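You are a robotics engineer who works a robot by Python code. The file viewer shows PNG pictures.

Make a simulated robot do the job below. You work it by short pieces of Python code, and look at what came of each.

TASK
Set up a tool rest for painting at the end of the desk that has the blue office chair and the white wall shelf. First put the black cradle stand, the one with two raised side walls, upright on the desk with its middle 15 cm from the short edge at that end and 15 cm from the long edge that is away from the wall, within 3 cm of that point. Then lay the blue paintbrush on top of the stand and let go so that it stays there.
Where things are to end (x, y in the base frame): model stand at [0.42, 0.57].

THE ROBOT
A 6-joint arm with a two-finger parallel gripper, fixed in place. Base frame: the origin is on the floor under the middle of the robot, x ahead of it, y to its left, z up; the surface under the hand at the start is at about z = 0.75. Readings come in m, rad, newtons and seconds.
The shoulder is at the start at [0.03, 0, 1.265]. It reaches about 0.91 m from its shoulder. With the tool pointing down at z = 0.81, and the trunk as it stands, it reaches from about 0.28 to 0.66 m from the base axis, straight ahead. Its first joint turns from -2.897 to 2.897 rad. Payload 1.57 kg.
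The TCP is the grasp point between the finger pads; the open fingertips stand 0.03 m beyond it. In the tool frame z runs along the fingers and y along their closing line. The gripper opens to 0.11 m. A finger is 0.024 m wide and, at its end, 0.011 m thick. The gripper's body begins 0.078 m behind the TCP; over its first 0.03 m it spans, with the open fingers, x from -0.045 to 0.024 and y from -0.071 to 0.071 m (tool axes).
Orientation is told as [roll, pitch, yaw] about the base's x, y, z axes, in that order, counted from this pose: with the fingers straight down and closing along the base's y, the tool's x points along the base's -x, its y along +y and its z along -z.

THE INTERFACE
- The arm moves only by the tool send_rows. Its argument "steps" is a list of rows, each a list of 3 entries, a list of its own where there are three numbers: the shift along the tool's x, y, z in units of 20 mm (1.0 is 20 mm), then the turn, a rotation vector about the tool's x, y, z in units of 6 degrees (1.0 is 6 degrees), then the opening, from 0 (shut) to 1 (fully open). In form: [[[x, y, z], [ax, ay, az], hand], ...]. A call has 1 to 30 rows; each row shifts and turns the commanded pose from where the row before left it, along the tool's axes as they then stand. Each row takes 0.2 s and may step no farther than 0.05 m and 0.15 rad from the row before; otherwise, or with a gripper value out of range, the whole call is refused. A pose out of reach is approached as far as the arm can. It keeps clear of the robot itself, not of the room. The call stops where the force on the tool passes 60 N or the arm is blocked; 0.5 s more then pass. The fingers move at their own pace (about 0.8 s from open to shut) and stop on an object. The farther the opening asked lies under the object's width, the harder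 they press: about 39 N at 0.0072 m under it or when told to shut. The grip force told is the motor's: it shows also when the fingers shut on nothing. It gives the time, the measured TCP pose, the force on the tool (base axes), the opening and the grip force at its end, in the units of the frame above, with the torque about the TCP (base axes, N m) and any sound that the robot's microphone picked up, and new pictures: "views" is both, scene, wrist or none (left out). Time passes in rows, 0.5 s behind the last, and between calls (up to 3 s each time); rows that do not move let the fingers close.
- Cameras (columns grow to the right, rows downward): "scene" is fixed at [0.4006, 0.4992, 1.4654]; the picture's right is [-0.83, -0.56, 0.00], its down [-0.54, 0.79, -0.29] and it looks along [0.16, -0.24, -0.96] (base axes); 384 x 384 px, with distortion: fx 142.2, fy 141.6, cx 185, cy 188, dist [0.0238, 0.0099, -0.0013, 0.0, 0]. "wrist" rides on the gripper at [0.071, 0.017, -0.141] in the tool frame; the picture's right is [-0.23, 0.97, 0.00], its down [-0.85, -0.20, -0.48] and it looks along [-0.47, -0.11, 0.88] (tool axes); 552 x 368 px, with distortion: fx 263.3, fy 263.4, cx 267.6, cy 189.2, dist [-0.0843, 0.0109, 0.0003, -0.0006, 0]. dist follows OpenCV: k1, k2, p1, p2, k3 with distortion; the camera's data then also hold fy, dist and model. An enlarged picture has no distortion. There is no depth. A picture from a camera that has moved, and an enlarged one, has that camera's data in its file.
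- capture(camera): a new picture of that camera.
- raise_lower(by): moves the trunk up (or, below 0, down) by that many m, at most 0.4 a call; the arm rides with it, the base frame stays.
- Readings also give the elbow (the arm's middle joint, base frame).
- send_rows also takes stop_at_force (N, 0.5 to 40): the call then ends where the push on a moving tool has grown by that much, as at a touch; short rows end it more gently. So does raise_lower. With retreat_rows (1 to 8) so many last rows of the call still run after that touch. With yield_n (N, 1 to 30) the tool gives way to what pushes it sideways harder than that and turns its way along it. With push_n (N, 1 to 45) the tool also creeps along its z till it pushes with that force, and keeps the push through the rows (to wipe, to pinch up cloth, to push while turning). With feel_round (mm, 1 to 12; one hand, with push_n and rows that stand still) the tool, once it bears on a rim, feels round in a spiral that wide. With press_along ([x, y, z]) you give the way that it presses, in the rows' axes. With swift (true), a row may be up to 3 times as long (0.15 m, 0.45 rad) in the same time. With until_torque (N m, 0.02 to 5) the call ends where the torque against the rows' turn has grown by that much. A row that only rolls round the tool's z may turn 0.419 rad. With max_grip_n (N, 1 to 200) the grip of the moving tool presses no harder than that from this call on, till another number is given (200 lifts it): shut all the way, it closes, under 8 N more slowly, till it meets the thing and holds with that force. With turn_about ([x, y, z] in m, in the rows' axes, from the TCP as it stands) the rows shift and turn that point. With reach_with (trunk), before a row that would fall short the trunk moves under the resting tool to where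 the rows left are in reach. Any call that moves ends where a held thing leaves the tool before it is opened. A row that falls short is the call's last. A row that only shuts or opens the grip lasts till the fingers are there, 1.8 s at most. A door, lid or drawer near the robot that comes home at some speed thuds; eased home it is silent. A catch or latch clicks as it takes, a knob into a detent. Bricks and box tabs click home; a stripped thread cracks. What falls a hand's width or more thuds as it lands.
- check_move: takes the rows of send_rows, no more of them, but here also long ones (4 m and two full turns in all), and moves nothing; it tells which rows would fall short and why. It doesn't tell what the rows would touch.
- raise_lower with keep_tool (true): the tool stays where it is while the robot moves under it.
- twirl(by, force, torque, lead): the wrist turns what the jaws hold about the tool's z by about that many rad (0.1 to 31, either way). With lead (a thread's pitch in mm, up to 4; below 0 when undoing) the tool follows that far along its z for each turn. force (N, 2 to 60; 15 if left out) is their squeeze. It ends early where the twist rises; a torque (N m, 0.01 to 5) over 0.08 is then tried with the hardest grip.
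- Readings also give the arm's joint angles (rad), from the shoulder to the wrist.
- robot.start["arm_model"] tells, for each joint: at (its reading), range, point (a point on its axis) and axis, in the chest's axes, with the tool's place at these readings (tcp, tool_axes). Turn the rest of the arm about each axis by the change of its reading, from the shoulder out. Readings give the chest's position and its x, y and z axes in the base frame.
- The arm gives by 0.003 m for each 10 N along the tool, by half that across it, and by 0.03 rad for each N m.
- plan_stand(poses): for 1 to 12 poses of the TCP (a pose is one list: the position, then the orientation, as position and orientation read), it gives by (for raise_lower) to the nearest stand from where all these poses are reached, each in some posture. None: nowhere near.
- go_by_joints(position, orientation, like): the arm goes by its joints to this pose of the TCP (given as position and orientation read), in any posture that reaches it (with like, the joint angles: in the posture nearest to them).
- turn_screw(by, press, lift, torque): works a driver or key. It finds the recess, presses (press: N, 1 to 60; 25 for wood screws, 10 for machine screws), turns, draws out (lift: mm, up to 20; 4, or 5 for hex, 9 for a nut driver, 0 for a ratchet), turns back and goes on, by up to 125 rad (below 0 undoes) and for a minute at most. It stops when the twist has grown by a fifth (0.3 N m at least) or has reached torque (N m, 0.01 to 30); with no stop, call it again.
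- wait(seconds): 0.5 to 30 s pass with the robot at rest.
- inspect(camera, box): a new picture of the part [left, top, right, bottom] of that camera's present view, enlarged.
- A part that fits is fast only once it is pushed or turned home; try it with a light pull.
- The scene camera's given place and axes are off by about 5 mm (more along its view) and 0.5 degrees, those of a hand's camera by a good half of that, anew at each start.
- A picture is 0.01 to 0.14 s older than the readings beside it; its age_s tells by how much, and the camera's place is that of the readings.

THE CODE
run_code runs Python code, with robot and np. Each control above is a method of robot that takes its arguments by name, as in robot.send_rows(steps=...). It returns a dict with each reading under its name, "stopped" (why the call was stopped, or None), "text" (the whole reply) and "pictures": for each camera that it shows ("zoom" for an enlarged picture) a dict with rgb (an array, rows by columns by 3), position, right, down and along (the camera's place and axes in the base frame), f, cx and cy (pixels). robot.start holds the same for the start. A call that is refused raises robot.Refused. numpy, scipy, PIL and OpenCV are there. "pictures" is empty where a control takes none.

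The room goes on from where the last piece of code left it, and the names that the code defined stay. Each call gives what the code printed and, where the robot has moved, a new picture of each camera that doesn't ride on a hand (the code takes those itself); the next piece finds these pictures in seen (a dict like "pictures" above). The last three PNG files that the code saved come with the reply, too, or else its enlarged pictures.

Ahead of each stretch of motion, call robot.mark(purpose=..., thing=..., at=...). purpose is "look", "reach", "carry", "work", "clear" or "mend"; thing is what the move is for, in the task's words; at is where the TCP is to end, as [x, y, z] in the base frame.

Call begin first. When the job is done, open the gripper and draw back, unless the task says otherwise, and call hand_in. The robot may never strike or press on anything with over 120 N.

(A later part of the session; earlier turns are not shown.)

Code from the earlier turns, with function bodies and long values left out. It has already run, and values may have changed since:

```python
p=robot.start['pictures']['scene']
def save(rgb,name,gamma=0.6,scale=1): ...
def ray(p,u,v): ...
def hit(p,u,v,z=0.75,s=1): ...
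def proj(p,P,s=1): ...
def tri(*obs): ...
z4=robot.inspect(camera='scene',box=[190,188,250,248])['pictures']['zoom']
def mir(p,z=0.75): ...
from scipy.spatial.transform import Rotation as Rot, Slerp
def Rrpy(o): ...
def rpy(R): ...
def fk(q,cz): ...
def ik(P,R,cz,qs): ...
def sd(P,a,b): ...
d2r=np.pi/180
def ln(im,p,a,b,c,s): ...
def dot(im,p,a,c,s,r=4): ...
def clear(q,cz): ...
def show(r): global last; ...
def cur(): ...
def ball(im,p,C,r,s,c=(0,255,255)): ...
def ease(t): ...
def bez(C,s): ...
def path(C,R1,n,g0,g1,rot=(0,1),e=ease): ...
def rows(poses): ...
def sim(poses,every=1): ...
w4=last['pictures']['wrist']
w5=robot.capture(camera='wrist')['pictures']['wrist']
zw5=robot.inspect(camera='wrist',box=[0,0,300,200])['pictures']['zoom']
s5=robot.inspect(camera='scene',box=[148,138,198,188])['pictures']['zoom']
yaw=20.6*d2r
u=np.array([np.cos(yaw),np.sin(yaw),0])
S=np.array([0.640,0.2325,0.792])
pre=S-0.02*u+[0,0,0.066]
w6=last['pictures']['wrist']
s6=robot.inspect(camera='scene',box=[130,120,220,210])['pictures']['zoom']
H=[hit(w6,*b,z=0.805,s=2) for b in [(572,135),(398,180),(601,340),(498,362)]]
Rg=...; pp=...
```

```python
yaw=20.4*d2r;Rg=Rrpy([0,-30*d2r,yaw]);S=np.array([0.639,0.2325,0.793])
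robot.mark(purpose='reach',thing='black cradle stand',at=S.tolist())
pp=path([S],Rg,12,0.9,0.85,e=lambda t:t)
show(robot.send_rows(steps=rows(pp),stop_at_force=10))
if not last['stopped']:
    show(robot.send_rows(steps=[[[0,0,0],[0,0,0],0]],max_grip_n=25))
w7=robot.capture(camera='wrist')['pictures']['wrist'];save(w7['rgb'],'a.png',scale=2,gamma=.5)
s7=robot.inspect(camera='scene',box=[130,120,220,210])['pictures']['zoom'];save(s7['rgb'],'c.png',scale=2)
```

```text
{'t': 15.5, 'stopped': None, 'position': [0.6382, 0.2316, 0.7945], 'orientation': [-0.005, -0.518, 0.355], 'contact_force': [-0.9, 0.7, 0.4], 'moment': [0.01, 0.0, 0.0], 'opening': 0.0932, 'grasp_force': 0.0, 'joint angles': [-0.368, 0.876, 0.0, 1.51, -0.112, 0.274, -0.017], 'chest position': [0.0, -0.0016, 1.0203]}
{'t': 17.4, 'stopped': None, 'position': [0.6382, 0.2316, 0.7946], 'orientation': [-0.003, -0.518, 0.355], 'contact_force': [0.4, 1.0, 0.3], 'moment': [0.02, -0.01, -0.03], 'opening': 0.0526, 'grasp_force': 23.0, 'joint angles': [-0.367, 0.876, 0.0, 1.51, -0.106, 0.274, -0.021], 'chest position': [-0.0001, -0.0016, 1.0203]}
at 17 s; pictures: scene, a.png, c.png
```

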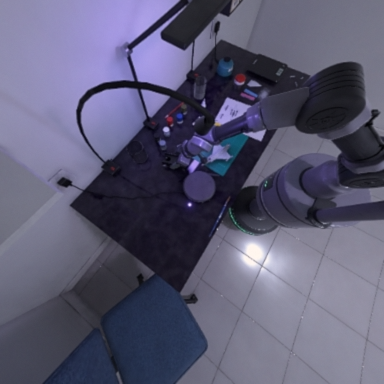

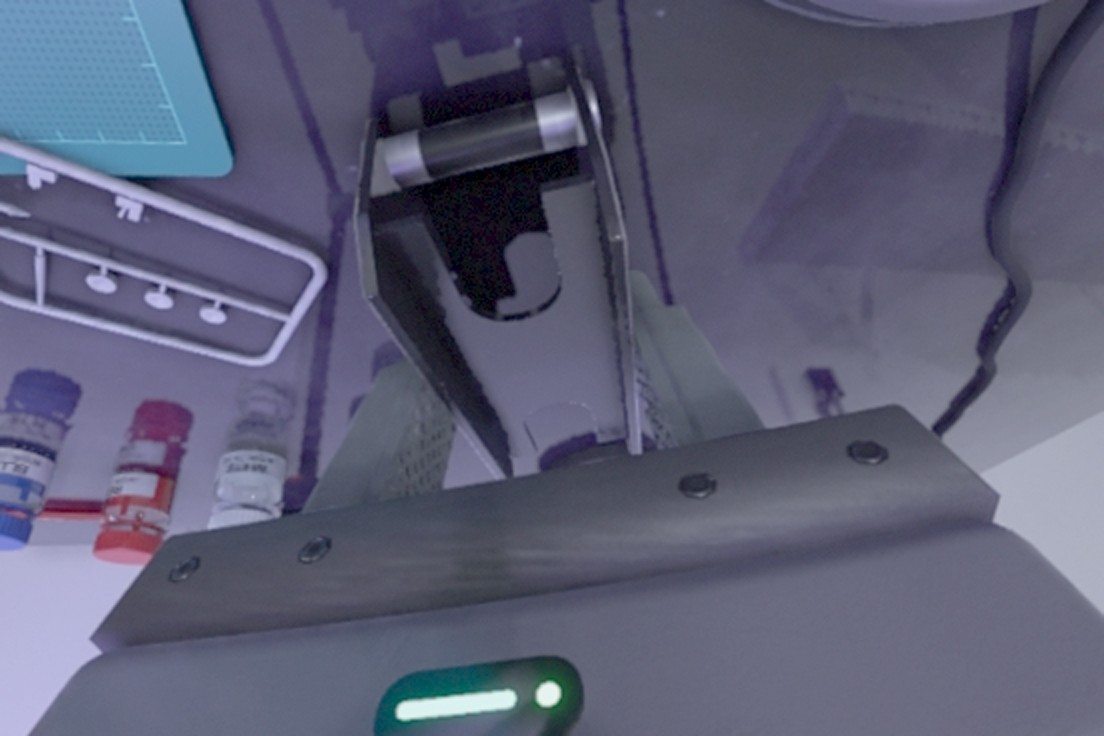

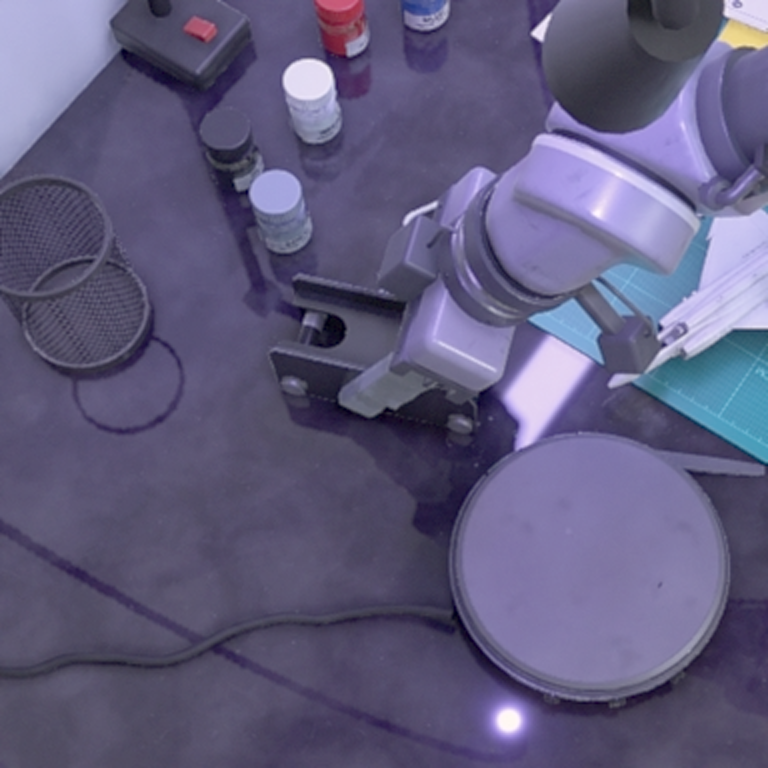

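```python
Pg,Rgr=cur();zg=Pg[2]
th=3*d2r;Rp=Rot.from_euler('z',th-0.355).as_matrix()@Rgr
Gp=np.array([0.419,0.569,zg])
from scipy.interpolate import PchipInterpolator
def path2(W,R1,n,g0,g1,rot=(0,1),gr=None):
    P0,Ra=cur();W=np.array([P0]+list(W));L=np.r_[0,np.cumsum(np.linalg.norm(np.diff(W,axis=0),axis=1))];f=PchipInterpolator(L/L[-1],W)
    rv=Rot.from_matrix(R1@Ra.T).as_rotvec();out=[];gr=gr or rot
    for i in range(1,n+1):
        t=i/n;sr=ease(np.clip((t-rot[0])/(rot[1]-rot[0]),0,1));sg=ease(np.clip((t-gr[0])/(gr[1]-gr[0]),0,1))
        out.append((f(ease(t)),Rot.from_rotvec(rv*sr).as_matrix()@Ra,g0+(g1-g0)*sg))
    return out
pp=path2([[0.640,0.236,zg+0.018],[0.645,0.275,zg+0.028],[0.63,0.36,zg+0.028],[0.565,0.46,zg+0.028],[0.45,0.552,zg+0.024],Gp+[0,0,0.008]],Rp,24,0,0,rot=(0.3,1))
sim(pp,2)
T=np.array([0.465,0.277]);m=[]
for P_,R_,g in pp:
    y_=R_[:2,1]/np.linalg.norm(R_[:2,1]);x_=np.array([y_[1],-y_[0]]);d=T-P_[:2]
    m.append(np.hypot(max(abs(d@x_)-0.068,0),max(abs(d@y_)-0.04,0))-0.085)
print(np.round(m,3));print(robot.check_move(steps=rows(pp))['text'])
q=np.array(last['joint angles'])
for P_,o in [([0.301,0.335,0.785],[0,-15*d2r,94*d2r]),([0.422,0.569,0.84],[0,-15*d2r,93*d2r]),([0.422,0.555,0.90],[0,-15*d2r,93*d2r])]:
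    print(ik(np.array(P_),Rrpy(o),1.02,np.array([-1,0.9,0,1.2,0,1,-0.5])))
```

```text
0 [0.638 0.232 0.797] [-0.37  0.87  0.    1.51 -0.11  0.28 -0.02] 0.0 [0.101 0.15 ]
2 [0.64  0.236 0.813] [-0.37  0.85  0.    1.5  -0.13  0.32 -0.02] 0.0 [0.091 0.14 ]
4 [0.645 0.266 0.822] [-0.42  0.87  0.    1.42 -0.21  0.39  0.06] 0.0 [0.07  0.131]
6 [0.642 0.308 0.823] [-0.49  0.91  0.    1.32 -0.3   0.46  0.17] 0.0 [0.048 0.134]
8 [0.631 0.357 0.823] [-0.58  0.96  0.    1.23 -0.4   0.53  0.31] 0.0 [0.026 0.154]
10 [0.608 0.406 0.823] [-0.67  0.99  0.    1.16 -0.51  0.61  0.47] 0.0 [0.024 0.189]
12 [0.572 0.452 0.823] [-0.78  1.01  0.    1.12 -0.63  0.69  0.65] 0.0 [0.049 0.236]
14 [0.534 0.49  0.822] [-0.88  1.03  0.    1.07 -0.71  0.79  0.8 ] 0.0 [0.088 0.284]
16 [0.494 0.522 0.821] [-0.97  1.06  0.    1.03 -0.78  0.88  0.92] 0.0 [0.131 0.33 ]
18 [0.459 0.546 0.819] [-1.04  1.08  0.    0.98 -0.83  0.97  1.01] 0.0 [0.167 0.366]
20 [0.435 0.561 0.813] [-1.1   1.11  0.    0.94 -0.86  1.04  1.07] 0.0 [0.194 0.385]
22 [0.421 0.568 0.804] [-1.12  1.14  0.    0.92 -0.87  1.06  1.11] 0.0 [0.209 0.395]
23 [0.419 0.569 0.803] [-1.13  1.14  0.    0.92 -0.87  1.07  1.11] 0.0 [0.211 0.396]
[0.016 0.016 0.016 0.016 0.017 0.02  0.024 0.028 0.03  0.029 0.029 0.034
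 0.044 0.058 0.075 0.093 0.112 0.129 0.143 0.153 0.16  0.165 0.168 0.169]
every row is in reach
(array([-0.7809,  0.5712,  0.    ,  2.1201,  0.5323,  0.392 , -1.5448]), np.float64(1.1097400385158799e-11))
(array([-0.9086,  1.146 ,  0.    ,  0.7078, -0.1681,  1.2907, -1.1459]), np.float64(1.144063587563997e-09))
(array([-0.8949,  1.034 ,  0.    ,  0.7437, -0.2058,  1.3866, -1.1781]), np.float64(4.2198618095127973e-10))
at 17 s; pictures: scene
```

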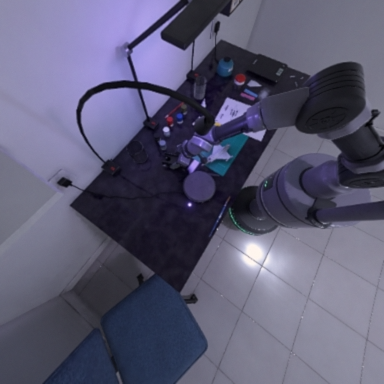

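```python
pp=path2([[0.642,0.236,zg+0.018],[0.648,0.275,zg+0.026],[0.63,0.36,zg+0.026],[0.565,0.46,zg+0.026],[0.45,0.552,zg+0.022],Gp+[0,0,0.007]],Rp,24,0,0,rot=(0.35,1))
robot.mark(purpose='carry',thing='black cradle stand',at=Gp.tolist())
show(robot.send_rows(steps=rows(pp),views='wrist'))
w8=last['pictures']['wrist'];save(w8['rgb'],'a.png',scale=2,gamma=.5)
s8=robot.inspect(camera='scene',box=[60,70,300,310])['pictures']['zoom'];save(s8['rgb'],'c.png',scale=2)
```

```text
{'t': 22.5, 'stopped': None, 'position': [0.4203, 0.5684, 0.8024], 'orientation': [-0.004, -0.525, 0.055], 'contact_force': [-0.2, 1.1, -1.7], 'moment': [-0.02, 0.0, -0.02], 'opening': 0.0525, 'grasp_force': 22.7, 'joint angles': [-1.126, 1.14, 0.0, 0.92, -0.88, 1.063, 1.119], 'chest position': [-0.0001, -0.0015, 1.0203]}
at 23 s; pictures: scene, a.png, c.png
```

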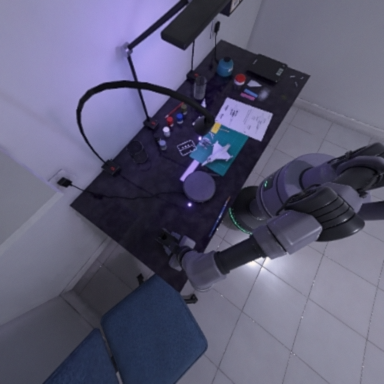

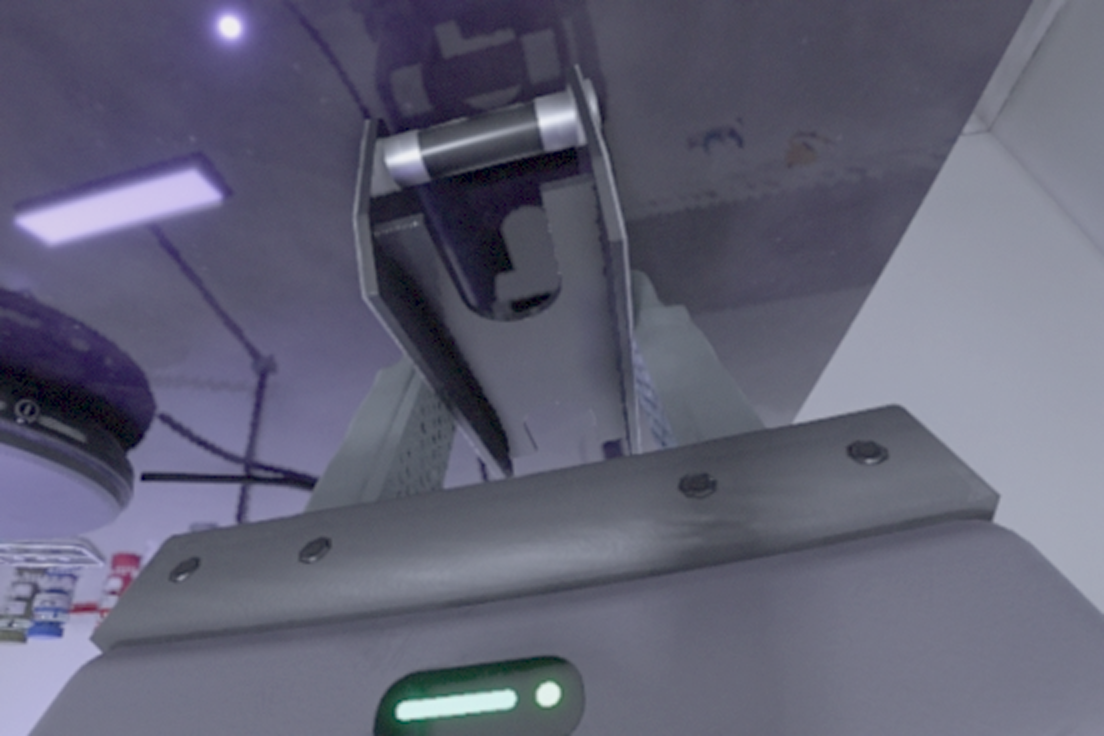

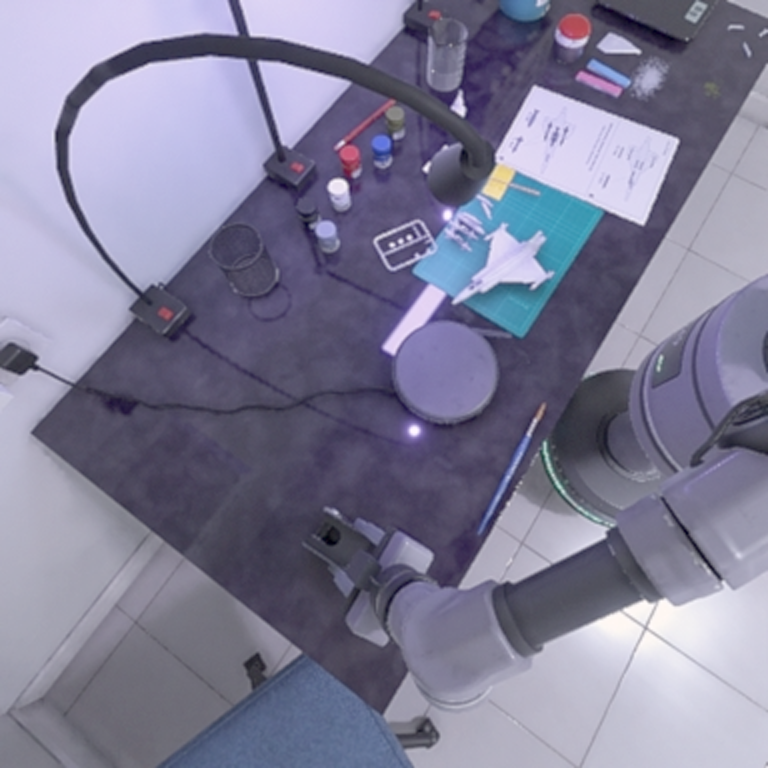

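```python
print('short edge',hit(w8,965,130,s=2),hit(w8,800,410,s=2))
robot.mark(purpose='carry',thing='black cradle stand',at=Gp.tolist())
pp=path([Gp+[0,0,-0.002]],Rp,5,0,0,rot=(0,0.5),e=lambda t:t)
show(robot.send_rows(steps=rows(pp),stop_at_force=4,views='wrist'))
w9=last['pictures']['wrist'];save(w9['rgb'],'a.png',scale=2,gamma=.5)
z4b=robot.inspect(camera='scene',box=[190,188,250,248])['pictures']['zoom'];save(z4b['rgb'],'b.png',scale=2)
```

```text
short edge [0.404  0.7229 0.75  ] [0.6044 0.7214 0.75  ]
{'t': 24.2, 'stopped': "stopped in row 5: the force on the tool changed by as much as was asked; the commanded pose now lies on the row's line, as far along as the tool got", 'position': [0.4194, 0.5687, 0.7951], 'orientation': [0.002, -0.514, 0.051], 'contact_force': [0.7, -0.4, 0.1], 'moment': [-0.02, -0.05, -0.06], 'opening': 0.0525, 'grasp_force': 23.3, 'joint angles': [-1.124, 1.15, 0.0, 0.92, -0.867, 1.051, 1.122], 'chest position': [-0.0001, -0.0016, 1.0203]}
at 24 s; pictures: scene, a.png, b.png
```

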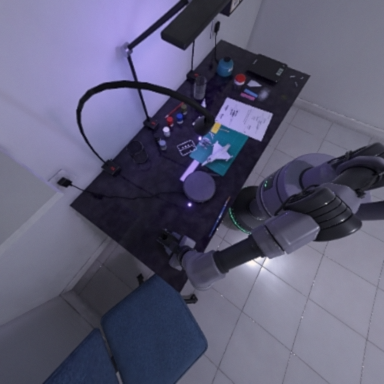

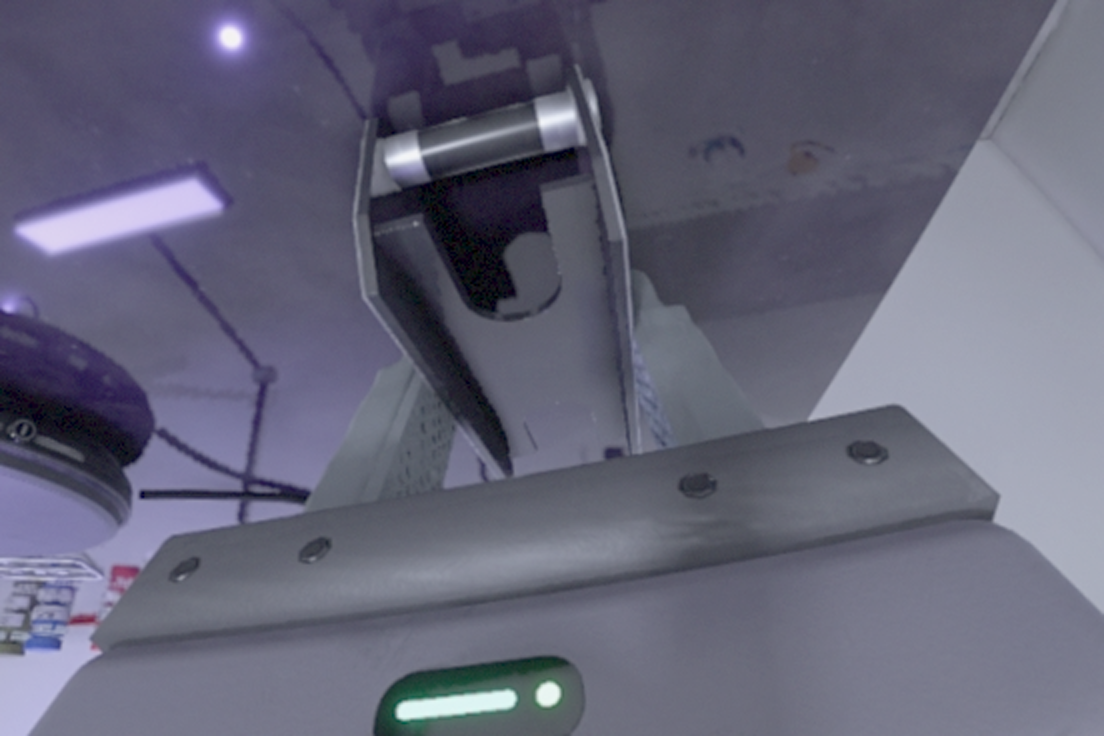

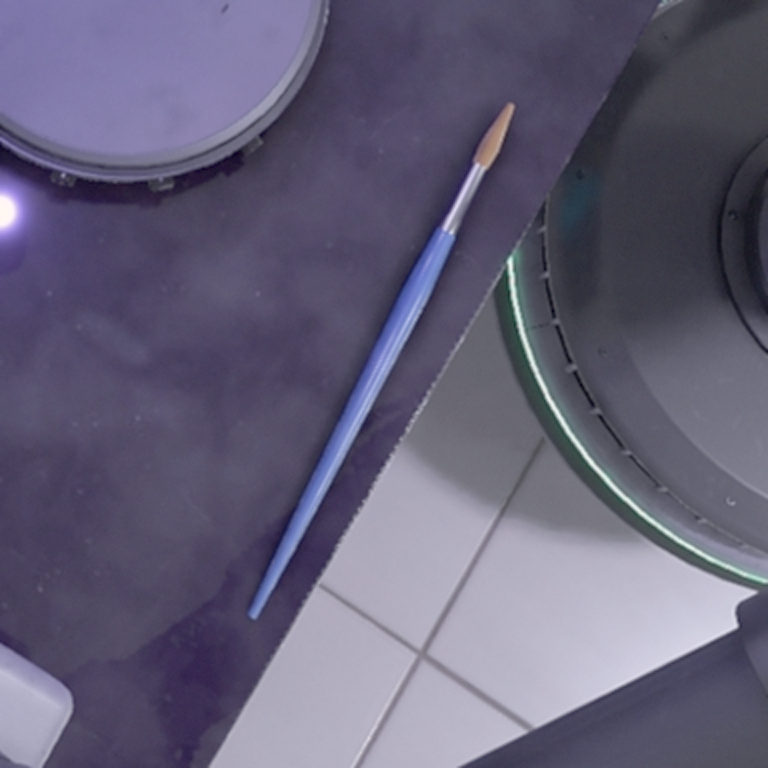

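```python
Rb=Rrpy([0,-15*d2r,94*d2r]);preb=np.array([0.299,0.318,0.835])
pp=path2([[0.412,0.568,0.835],[0.395,0.555,0.868],[0.35,0.46,0.875],[0.305,0.34,0.852],preb],Rb,20,0.8,0.45,rot=(0.22,1),gr=(0.4,0.9))
sim(pp);print(robot.check_move(steps=rows(pp))['text'])
print(max(np.linalg.norm(r[1]) for r in rows(pp))*6*d2r)
```

```text
0 [0.419 0.569 0.798] [-1.12  1.15  0.    0.92 -0.87  1.05  1.12] 0.0 [0.211 0.395]
1 [0.418 0.569 0.805] [-1.13  1.13  0.    0.93 -0.86  1.06  1.11] 0.0 [0.209 0.395]
2 [0.417 0.569 0.816] [-1.13  1.11  0.    0.93 -0.86  1.08  1.1 ] 0.0 [0.207 0.395]
3 [0.413 0.568 0.831] [-1.13  1.08  0.    0.95 -0.86  1.1   1.09] 0.0 [0.206 0.395]
4 [0.407 0.566 0.848] [-1.14  1.04  0.    0.98 -0.86  1.11  1.07] 0.0 [0.204 0.396]
5 [0.398 0.558 0.866] [-1.14  0.96  0.    1.08 -0.85  1.07  1.06] 0.0 [0.201 0.397]
6 [0.388 0.545 0.87 ] [-1.14  0.88  0.    1.21 -0.83  0.99  1.04] 0.0 [0.196 0.395]
7 [0.377 0.525 0.873] [-1.13  0.79  0.    1.37 -0.8   0.87  1.01] 0.0 [0.187 0.385]
8 [0.366 0.499 0.874] [-1.11  0.7   0.    1.54 -0.76  0.74  0.94] 0.0 [0.172 0.371]
9 [0.355 0.473 0.875] [-1.08  0.61  0.    1.69 -0.7   0.62  0.82] 0.0 [0.155 0.354]
10 [0.345 0.449 0.875] [-1.04  0.54  0.    1.81 -0.59  0.52  0.63] 0.0 [0.139 0.334]
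11 [0.336 0.425 0.873] [-1.    0.49  0.    1.92 -0.44  0.44  0.35] 0.0 [0.127 0.315]
12 [0.327 0.402 0.869] [-0.96  0.44  0.    2.   -0.23  0.39 -0.  ] 0.0 [0.123 0.301]
13 [0.319 0.381 0.864] [-0.91  0.41  0.    2.06 -0.01  0.37 -0.38] 0.0 [0.126 0.292]
14 [0.312 0.362 0.859] [-0.86  0.4   0.    2.11  0.16  0.39 -0.73] 0.0 [0.133 0.288]
15 [0.307 0.346 0.854] [-0.82  0.39  0.    2.13  0.26  0.43 -1.  ] 0.0 [0.138 0.285]
16 [0.303 0.334 0.849] [-0.79  0.4   0.    2.15  0.32  0.47 -1.2 ] 0.0 [0.141 0.283]
17 [0.301 0.325 0.842] [-0.77  0.41  0.    2.15  0.35  0.49 -1.34] 0.0 [0.141 0.282]
18 [0.299 0.32  0.837] [-0.76  0.42  0.    2.16  0.36  0.51 -1.42] 0.0 [0.141 0.281]
19 [0.299 0.318 0.835] [-0.75  0.42  0.    2.16  0.36  0.51 -1.45] 0.0 [0.142 0.281]
every row is in reach
0.15382825997033217
at 24 s; pictures: scene
```

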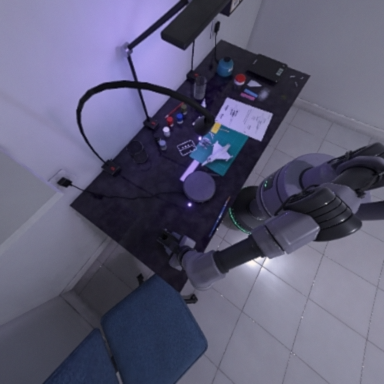

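```python
robot.mark(purpose='clear',thing='black cradle stand',at=last['position'] if isinstance(last['position'],list) else list(map(float,last['position'])))
show(robot.send_rows(steps=[[[0,0,0],[0,0,0],0.8]]))
pp=path2([[0.412,0.568,0.835],[0.395,0.555,0.868],[0.35,0.46,0.875],[0.305,0.34,0.852],preb],Rb,24,0.8,0.45,rot=(0.2,1),gr=(0.4,0.9))
robot.mark(purpose='reach',thing='blue paintbrush',at=[0.298,0.332,0.784])
show(robot.send_rows(steps=rows(pp),views='wrist'))
w10=robot.capture(camera='wrist')['pictures']['wrist'];save(w10['rgb'],'a.png',scale=2,gamma=.6)
cc=proj(p,[0.422,0.569,0.78]);print(cc)
s10=robot.inspect(camera='scene',box=[int(cc[0])-25,int(cc[1])-25,int(cc[0])+25,int(cc[1])+25])['pictures']['zoom'];save(s10['rgb'],'b.png',scale=2,gamma=.5)
s11=robot.inspect(camera='scene',box=[185,178,265,258])['pictures']['zoom'];save(s11['rgb'],'c.png',scale=2)
```

```text
{'t': 24.9, 'stopped': None, 'position': [0.4194, 0.5688, 0.7952], 'orientation': [0.002, -0.514, 0.051], 'contact_force': [-0.3, 0.3, -0.9], 'moment': [0.01, 0.02, 0.02], 'opening': 0.0877, 'grasp_force': 0.1, 'joint angles': [-1.124, 1.15, 0.0, 0.92, -0.867, 1.051, 1.122], 'chest position': [-0.0001, -0.0016, 1.0203]}
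{'t': 30.1, 'stopped': None, 'position': [0.2971, 0.3177, 0.8352], 'orientation': [-0.002, -0.262, 1.639], 'contact_force': [0.6, 1.0, -0.6], 'moment': [0.0, 0.02, 0.03], 'opening': 0.0497, 'grasp_force': 0.1, 'joint angles': [-0.756, 0.421, 0.0, 2.159, 0.358, 0.51, -1.442], 'chest position': [0.0, -0.0017, 1.0203]}
[172.3429 241.9608]
at 30 s; pictures: scene, a.png, b.png, c.png
```

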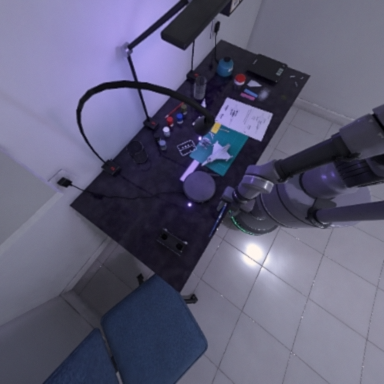

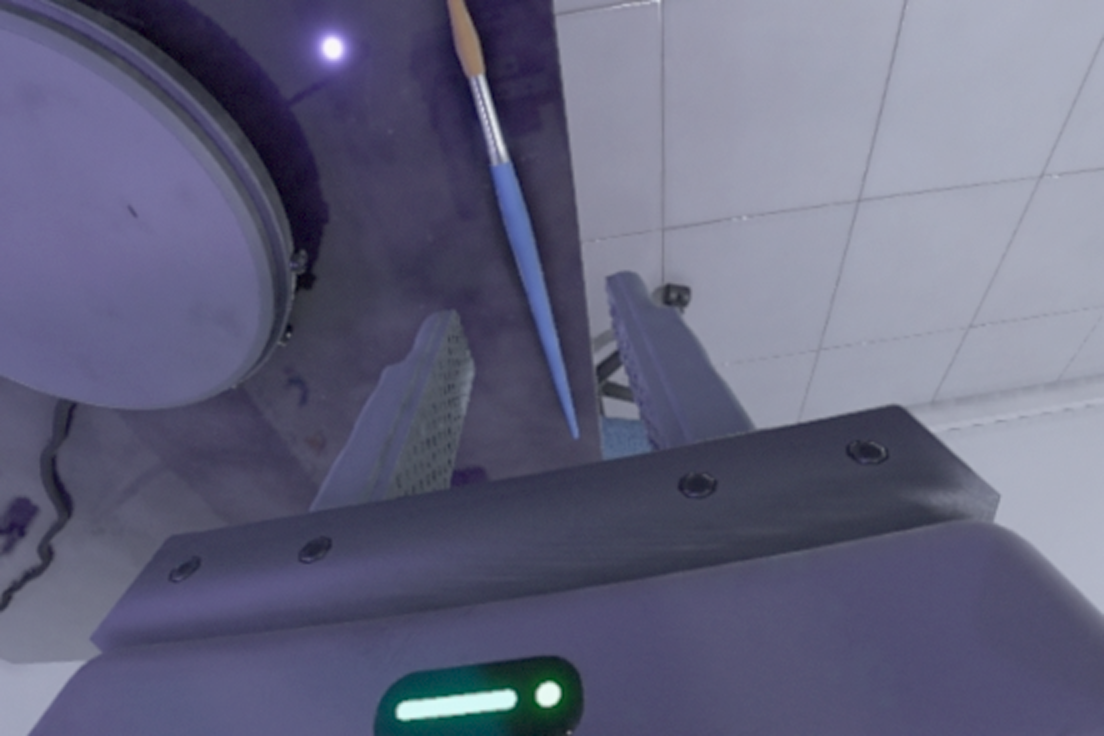

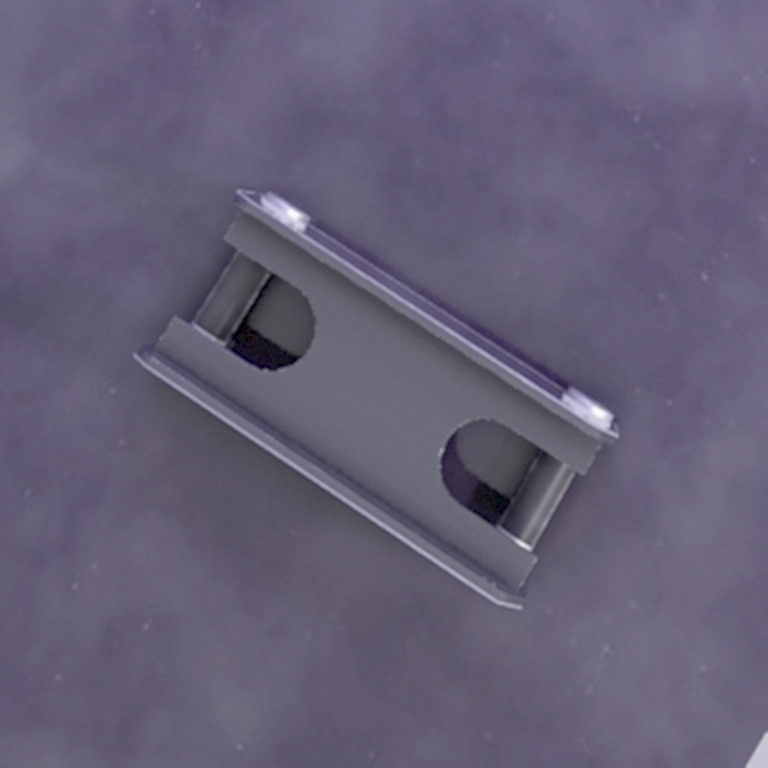

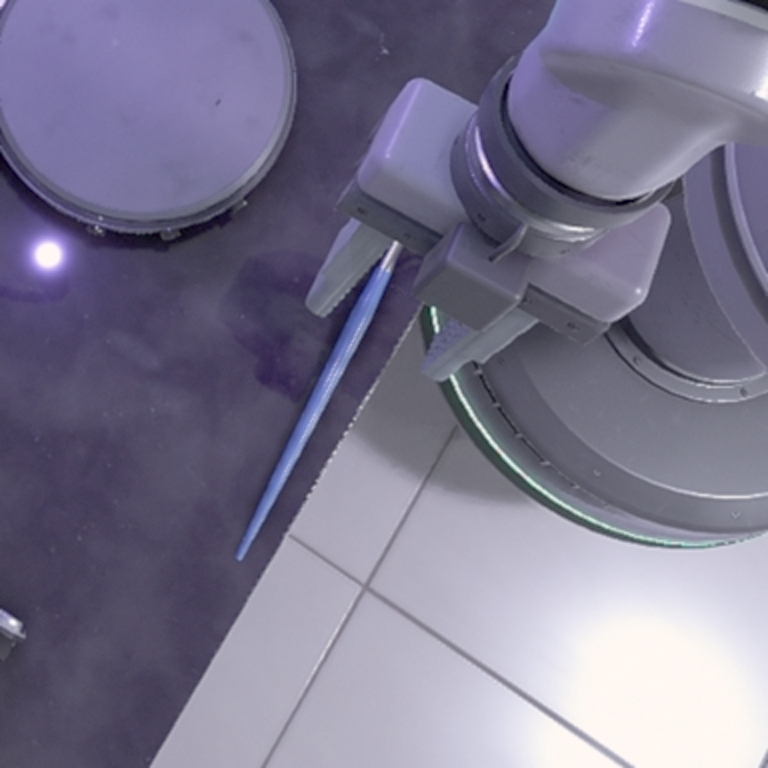

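```python
B={}
for n_,a,b in [('fer0',(480,166),(476,76)),('fer1',(447,232),(501,164)),('end',(253,616),(577,437))]:
    B[n_]=hit(w10,*b,z=0.7555,s=2);print(n_,B[n_],tri((z4,*a,2),(w10,*b,2)))
d=B['end']-B['fer0'];print(np.degrees(np.arctan2(d[1],d[0])))
print('edge',hit(w10,553,0,s=2),hit(w10,601,455,s=2))
P,R=cur()
for sy in(-1,1):
    for sx in (1,-1): print(sy,sx,proj(w10,P+R@[0.008*sx,sy*0.02485,0.03],2),proj(s11,P+R@[0.008*sx,sy*0.02485,0.03],2))
H=[hit(s10,*b,z=0.805,s=2) for b in [(240,197),(143,360),(600,433),(502,603)]];print(H,np.mean(H,0),[np.degrees(np.arctan2(*(H[i]-H[i+2])[1::-1])) for i in (0,1)])
zb=robot.inspect(camera='wrist',box=[190,60,340,230])['pictures']['zoom'];save(zb['rgb'],'a.png',scale=2,gamma=.6)
# radius profile from the scene zoom
from scipy.ndimage import map_coordinates
a0=hit(z4,512,104,z=.7555,s=2);a1=hit(z4,253,616,z=.7555,s=2);L=np.linalg.norm(a1-a0);e1=(a1-a0)/L;e2=np.cross(e1,[0,0,1])
img=(z4['rgb'].astype(float)+z4b['rgb'])/2
ss=np.arange(0,L,0.0002);tt=np.arange(-0.012,0.012,0.0002)
UV=np.array([[proj(z4,a0+s*e1+t*e2) for s in ss] for t in tt])
st=np.stack([map_coordinates(img[...,k],[UV[...,1],UV[...,0]],order=3) for k in range(3)],-1).clip(0,255)
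save(st,'b.png')
pr=[]
for i in range(300,len(ss)-10,50):
    col=st[:,i-10:i+10,2].mean(1);bg=np.median(np.r_[col[:15],col[-15:]]);pr.append((round(ss[i],3),round((col>bg+0.35*(np.percentile(col[50:70],60)-bg)).sum()*0.2,1)))
print([(float(a),float(b)) for a,b in pr])
```

```text
fer0 [0.304  0.2546 0.7555] (array([0.3052, 0.2549, 0.7523]), [0.001, 0.001])
fer1 [0.3016 0.2858 0.7555] (array([0.3029, 0.286 , 0.754 ]), [0.0013, 0.0013])
end [0.2896 0.447  0.7555] (array([0.2909, 0.4511, 0.7517]), [0.0013, 0.0013])
94.27841160893102
edge [0.275  0.2375 0.75  ] [0.2767 0.4739 0.75  ]
-1 1 [463.4755 322.2955] [345.8812 289.5439]
-1 -1 [476.3592 362.507 ] [333.716  315.8995]
1 1 [605.2431 291.0215] [438.9006 341.7858]
1 -1 [612.9502 333.576 ] [427.7283 369.0711]
[array([0.4894, 0.5459, 0.805 ]), array([0.4854, 0.5971, 0.805 ]), array([0.3673, 0.54  , 0.805 ]), array([0.3651, 0.5914, 0.805 ])] [0.4268 0.5686 0.805 ] [np.float64(2.7827925422586683), np.float64(2.7064452385967317)]
[(0.06, 6.4), (0.07, 8.0), (0.08, 9.0), (0.09, 9.6), (0.1, 9.0), (0.11, 8.6), (0.12, 8.2), (0.13, 7.8), (0.14, 7.6), (0.15, 7.2), (0.16, 6.8), (0.17, 6.6), (0.18, 6.2), (0.19, 5.6), (0.2, 5.0), (0.21, 4.4), (0.22, 3.8)]
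at 30 s; pictures: a.png, b.png
```

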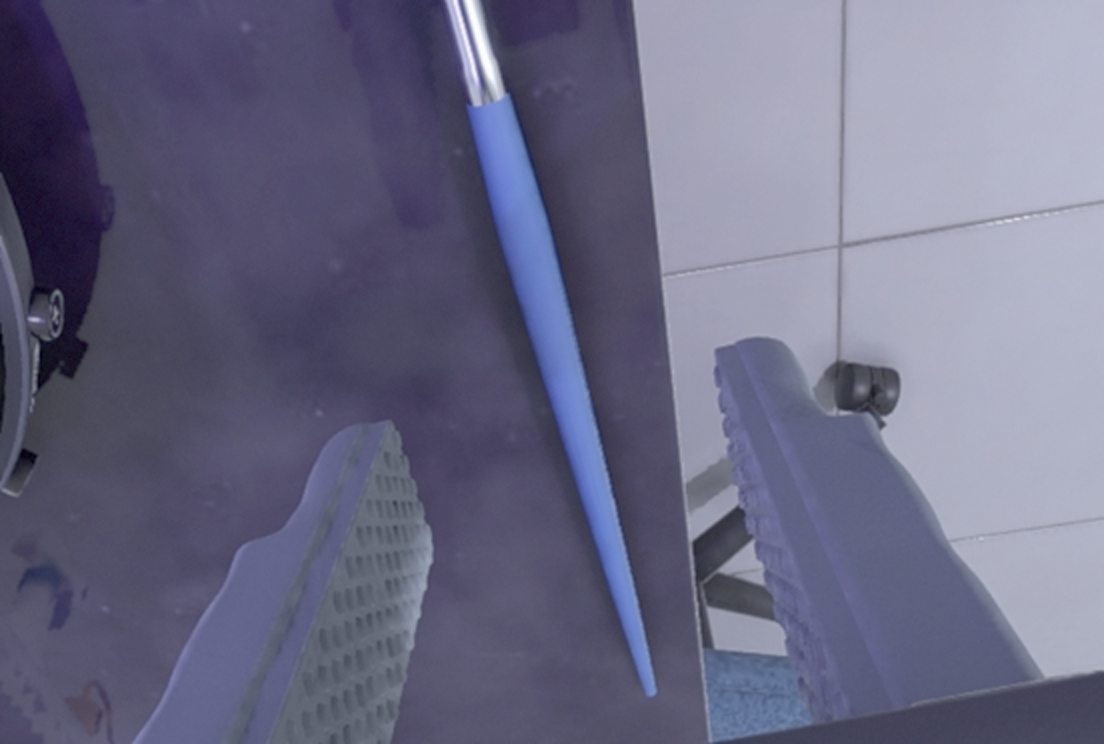

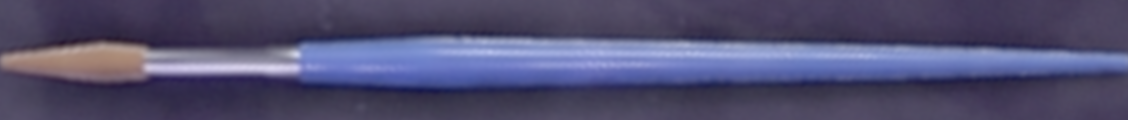

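```python
Rb=Rrpy([0,-15*d2r,94.2*d2r]);Pb=np.array([0.2984,0.329,0.7828])
robot.mark(purpose='reach',thing='blue paintbrush',at=Pb.tolist())
pp=path([Pb],Rb,12,0.45,0.3,e=lambda t:1-(1-t)**1.3)
show(robot.send_rows(steps=rows(pp),stop_at_force=4,views='wrist'))
w11=last['pictures']['wrist'];save(w11['rgb'],'b.png',scale=2,gamma=.6)
zb=robot.inspect(camera='wrist',box=[200,90,330,210])['pictures']['zoom'];save(zb['rgb'],'a.png',scale=2,gamma=.55)
```

```text
{'t': 33.1, 'stopped': None, 'position': [0.2984, 0.3292, 0.7834], 'orientation': [0.004, -0.256, 1.638], 'contact_force': [-0.1, -0.4, -0.9], 'moment': [0.0, 0.01, 0.01], 'opening': 0.0326, 'grasp_force': 0.0, 'joint angles': [-0.773, 0.567, 0.0, 2.136, 0.541, 0.386, -1.56], 'chest position': [-0.0001, -0.0016, 1.0203]}
at 33 s; pictures: scene, b.png, a.png
```

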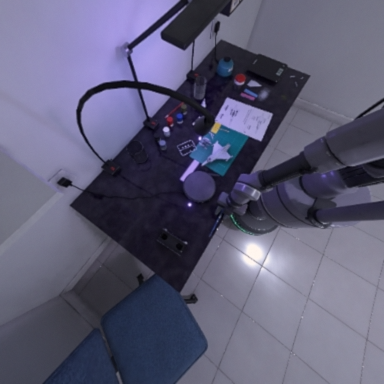

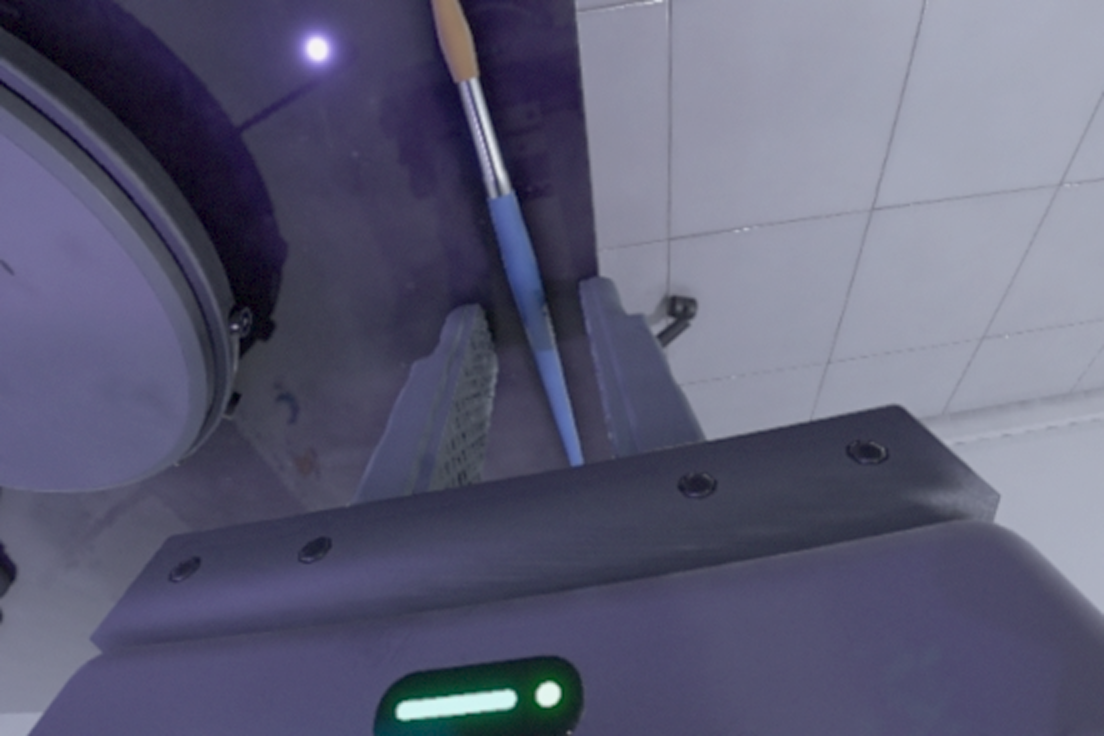

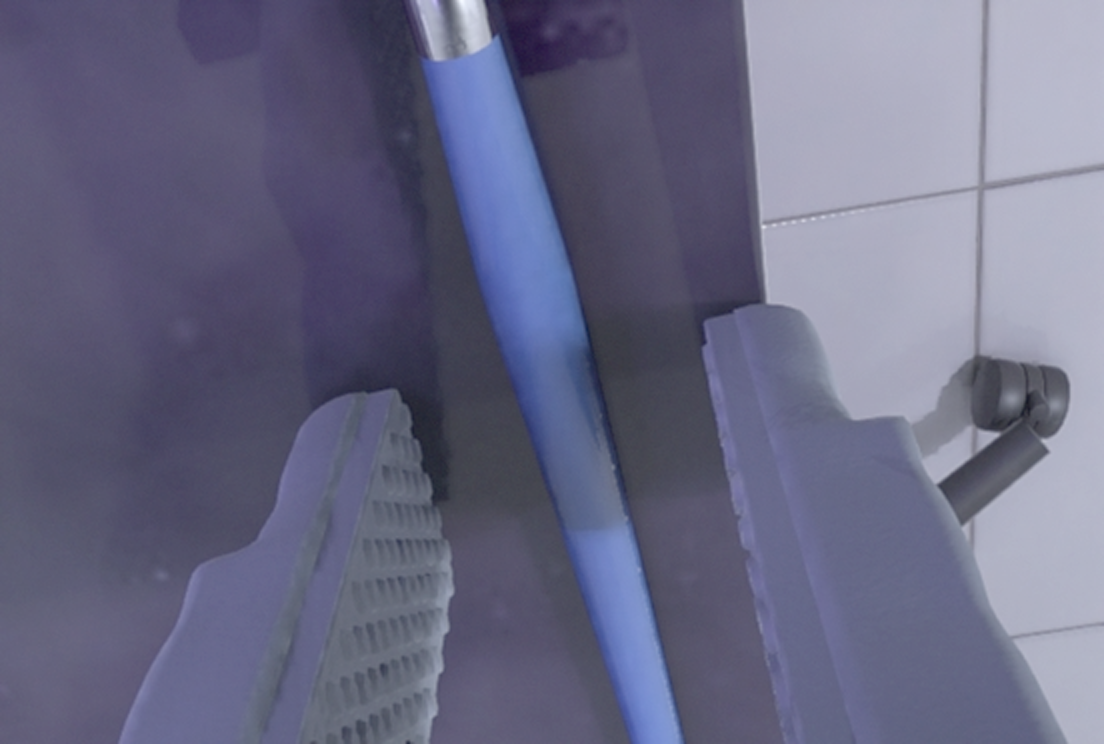

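```python
print('edge',hit(w11,575,0,s=2),hit(w11,599,272,s=2),'fer',hit(w11,466,80,z=.7548,s=2),hit(w11,501,196,z=.7548,s=2))
show(robot.send_rows(steps=[[[0,0,0],[0,0,0],0]],max_grip_n=12,views='wrist'))
w12=last['pictures']['wrist'];save(w12['rgb'],'b.png',scale=2,gamma=.6)
zb2=robot.inspect(camera='wrist',box=[200,90,330,210])['pictures']['zoom'];save(zb2['rgb'],'a.png',scale=2,gamma=.55)
```

```text
edge [0.2754 0.2432 0.75  ] [0.2757 0.3206 0.75  ] fer [0.3048 0.2555 0.7548] [0.3021 0.287  0.7548]
{'t': 35.3, 'stopped': None, 'position': [0.2984, 0.3292, 0.7833], 'orientation': [0.004, -0.256, 1.638], 'contact_force': [-0.7, 0.1, 0.1], 'moment': [-0.01, 0.0, 0.0], 'opening': 0.0074, 'grasp_force': 27.3, 'joint angles': [-0.773, 0.569, 0.0, 2.136, 0.541, 0.386, -1.56], 'chest position': [-0.0001, -0.0016, 1.0203]}
at 35 s; pictures: scene, b.png, a.png
```

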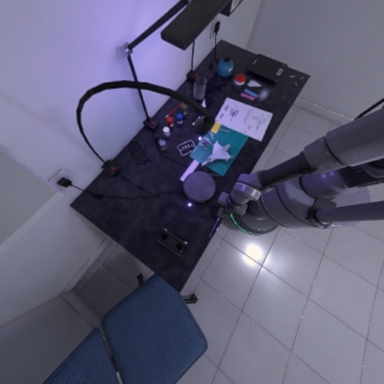

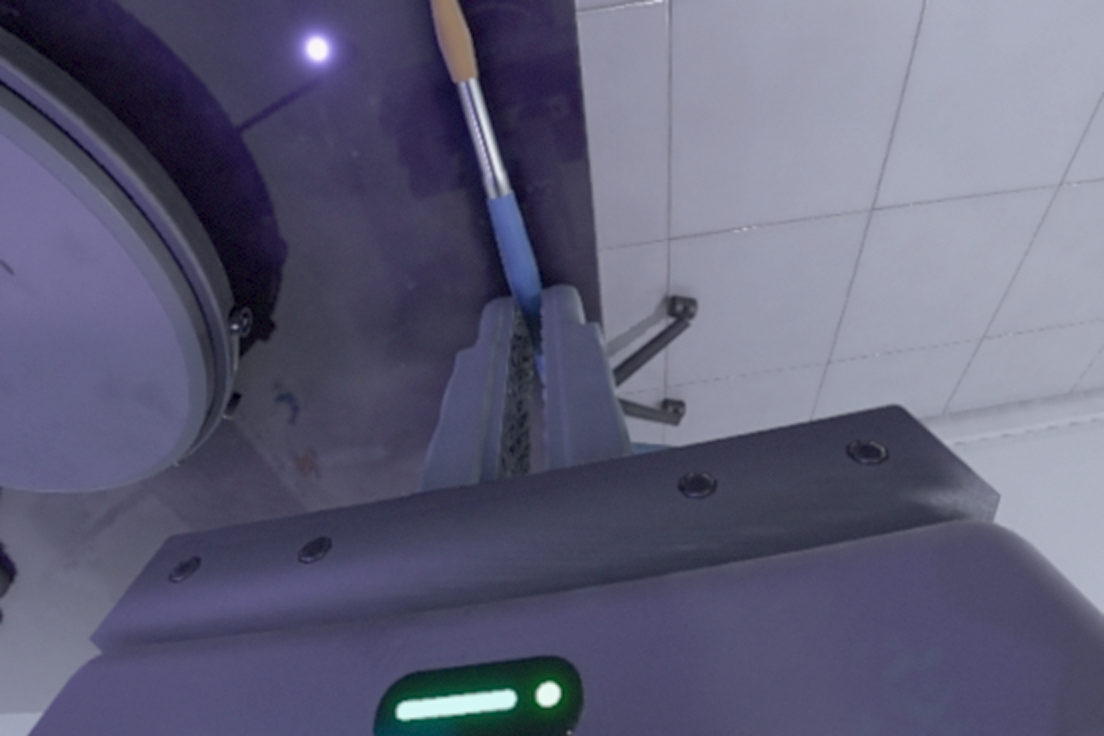

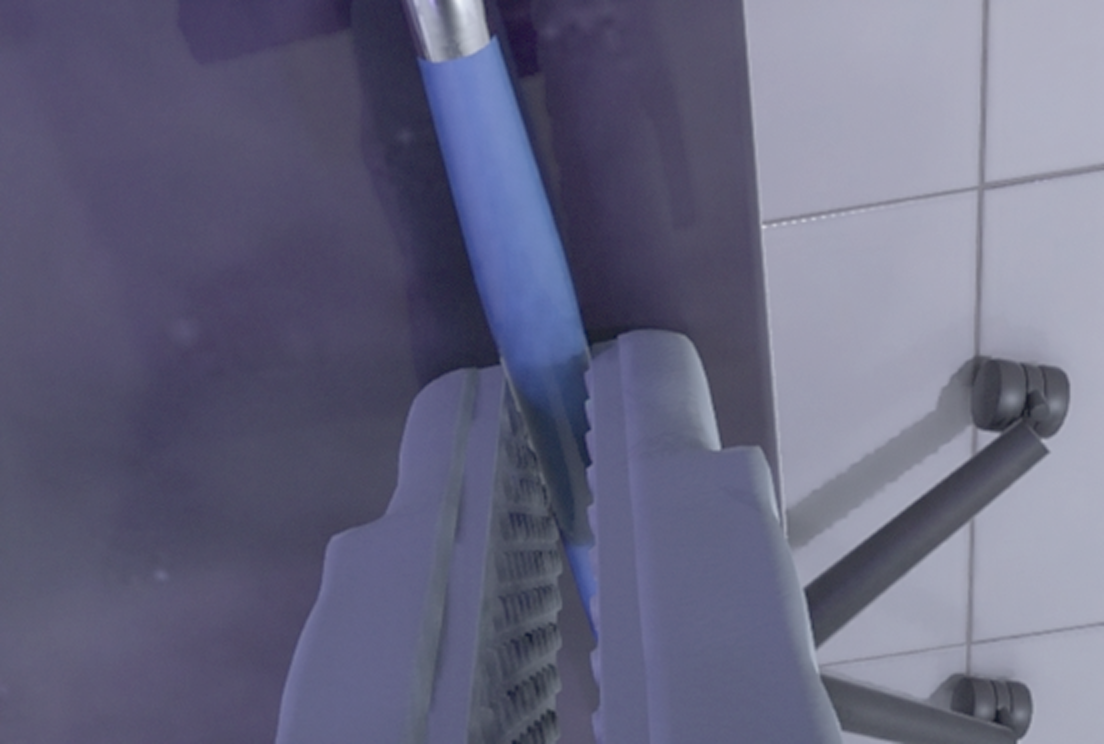

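```python
Pk,Rk=cur()
Rl=Rot.from_euler('z',92.8*d2r-1.638).as_matrix()@Rk
Pl=np.array([0.4235,0.567,0.838])
pp=path2([[0.300,0.333,0.815],[0.318,0.37,0.858],[0.37,0.47,0.872],[0.415,0.553,0.864],Pl+[0,0,0.011]],Rl,18,0,0,rot=(0.2,1))
sim(pp,3);ck=robot.check_move(steps=rows(pp))['text'];print(ck)
if 'every row' in ck:
    robot.mark(purpose='carry',thing='blue paintbrush',at=Pl.tolist())
    show(robot.send_rows(steps=rows(pp),views='wrist'))
    w13=last['pictures']['wrist'];save(w13['rgb'],'a.png',scale=2,gamma=.55)
    zb3=robot.inspect(camera='wrist',box=[130,70,410,250])['pictures']['zoom'];save(zb3['rgb'],'b.png',scale=2,gamma=.5)
    s13=robot.inspect(camera='scene',box=[137,200,217,280])['pictures']['zoom'];save(s13['rgb'],'c.png',scale=2)
```

```text
0 [0.298 0.329 0.786] [-0.78  0.56  0.    2.14  0.53  0.39 -1.54] 0.0 [0.16  0.301]
3 [0.301 0.336 0.823] [-0.78  0.48  0.    2.11  0.35  0.5  -1.41] 0.0 [0.142 0.284]
6 [0.324 0.383 0.862] [-0.82  0.5   0.    1.89  0.16  0.7  -1.26] 0.0 [0.086 0.253]
9 [0.362 0.454 0.872] [-0.86  0.67  0.    1.54  0.03  0.89 -1.17] 0.0 [0.055 0.248]
12 [0.397 0.522 0.869] [-0.89  0.89  0.    1.13 -0.09  1.11 -1.14] 0.0 [0.065 0.266]
15 [0.419 0.56  0.858] [-0.9   1.09  0.    0.77 -0.17  1.3  -1.15] 0.0 [0.083 0.284]
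17 [0.424 0.567 0.849] [-0.91  1.14  0.    0.69 -0.19  1.33 -1.15] 0.0 [0.09  0.289]
every row is in reach
{'t': 39.2, 'stopped': None, 'position': [0.4216, 0.568, 0.8481], 'orientation': [0.004, -0.255, 1.622], 'contact_force': [0.5, 0.3, 0.6], 'moment': [-0.02, 0.0, 0.04], 'opening': 0.0074, 'grasp_force': 26.9, 'joint angles': [-0.908, 1.133, 0.0, 0.702, -0.183, 1.321, -1.152], 'chest position': [0.0, -0.0015, 1.0203]}
at 39 s; pictures: scene, a.png, b.png, c.png
```

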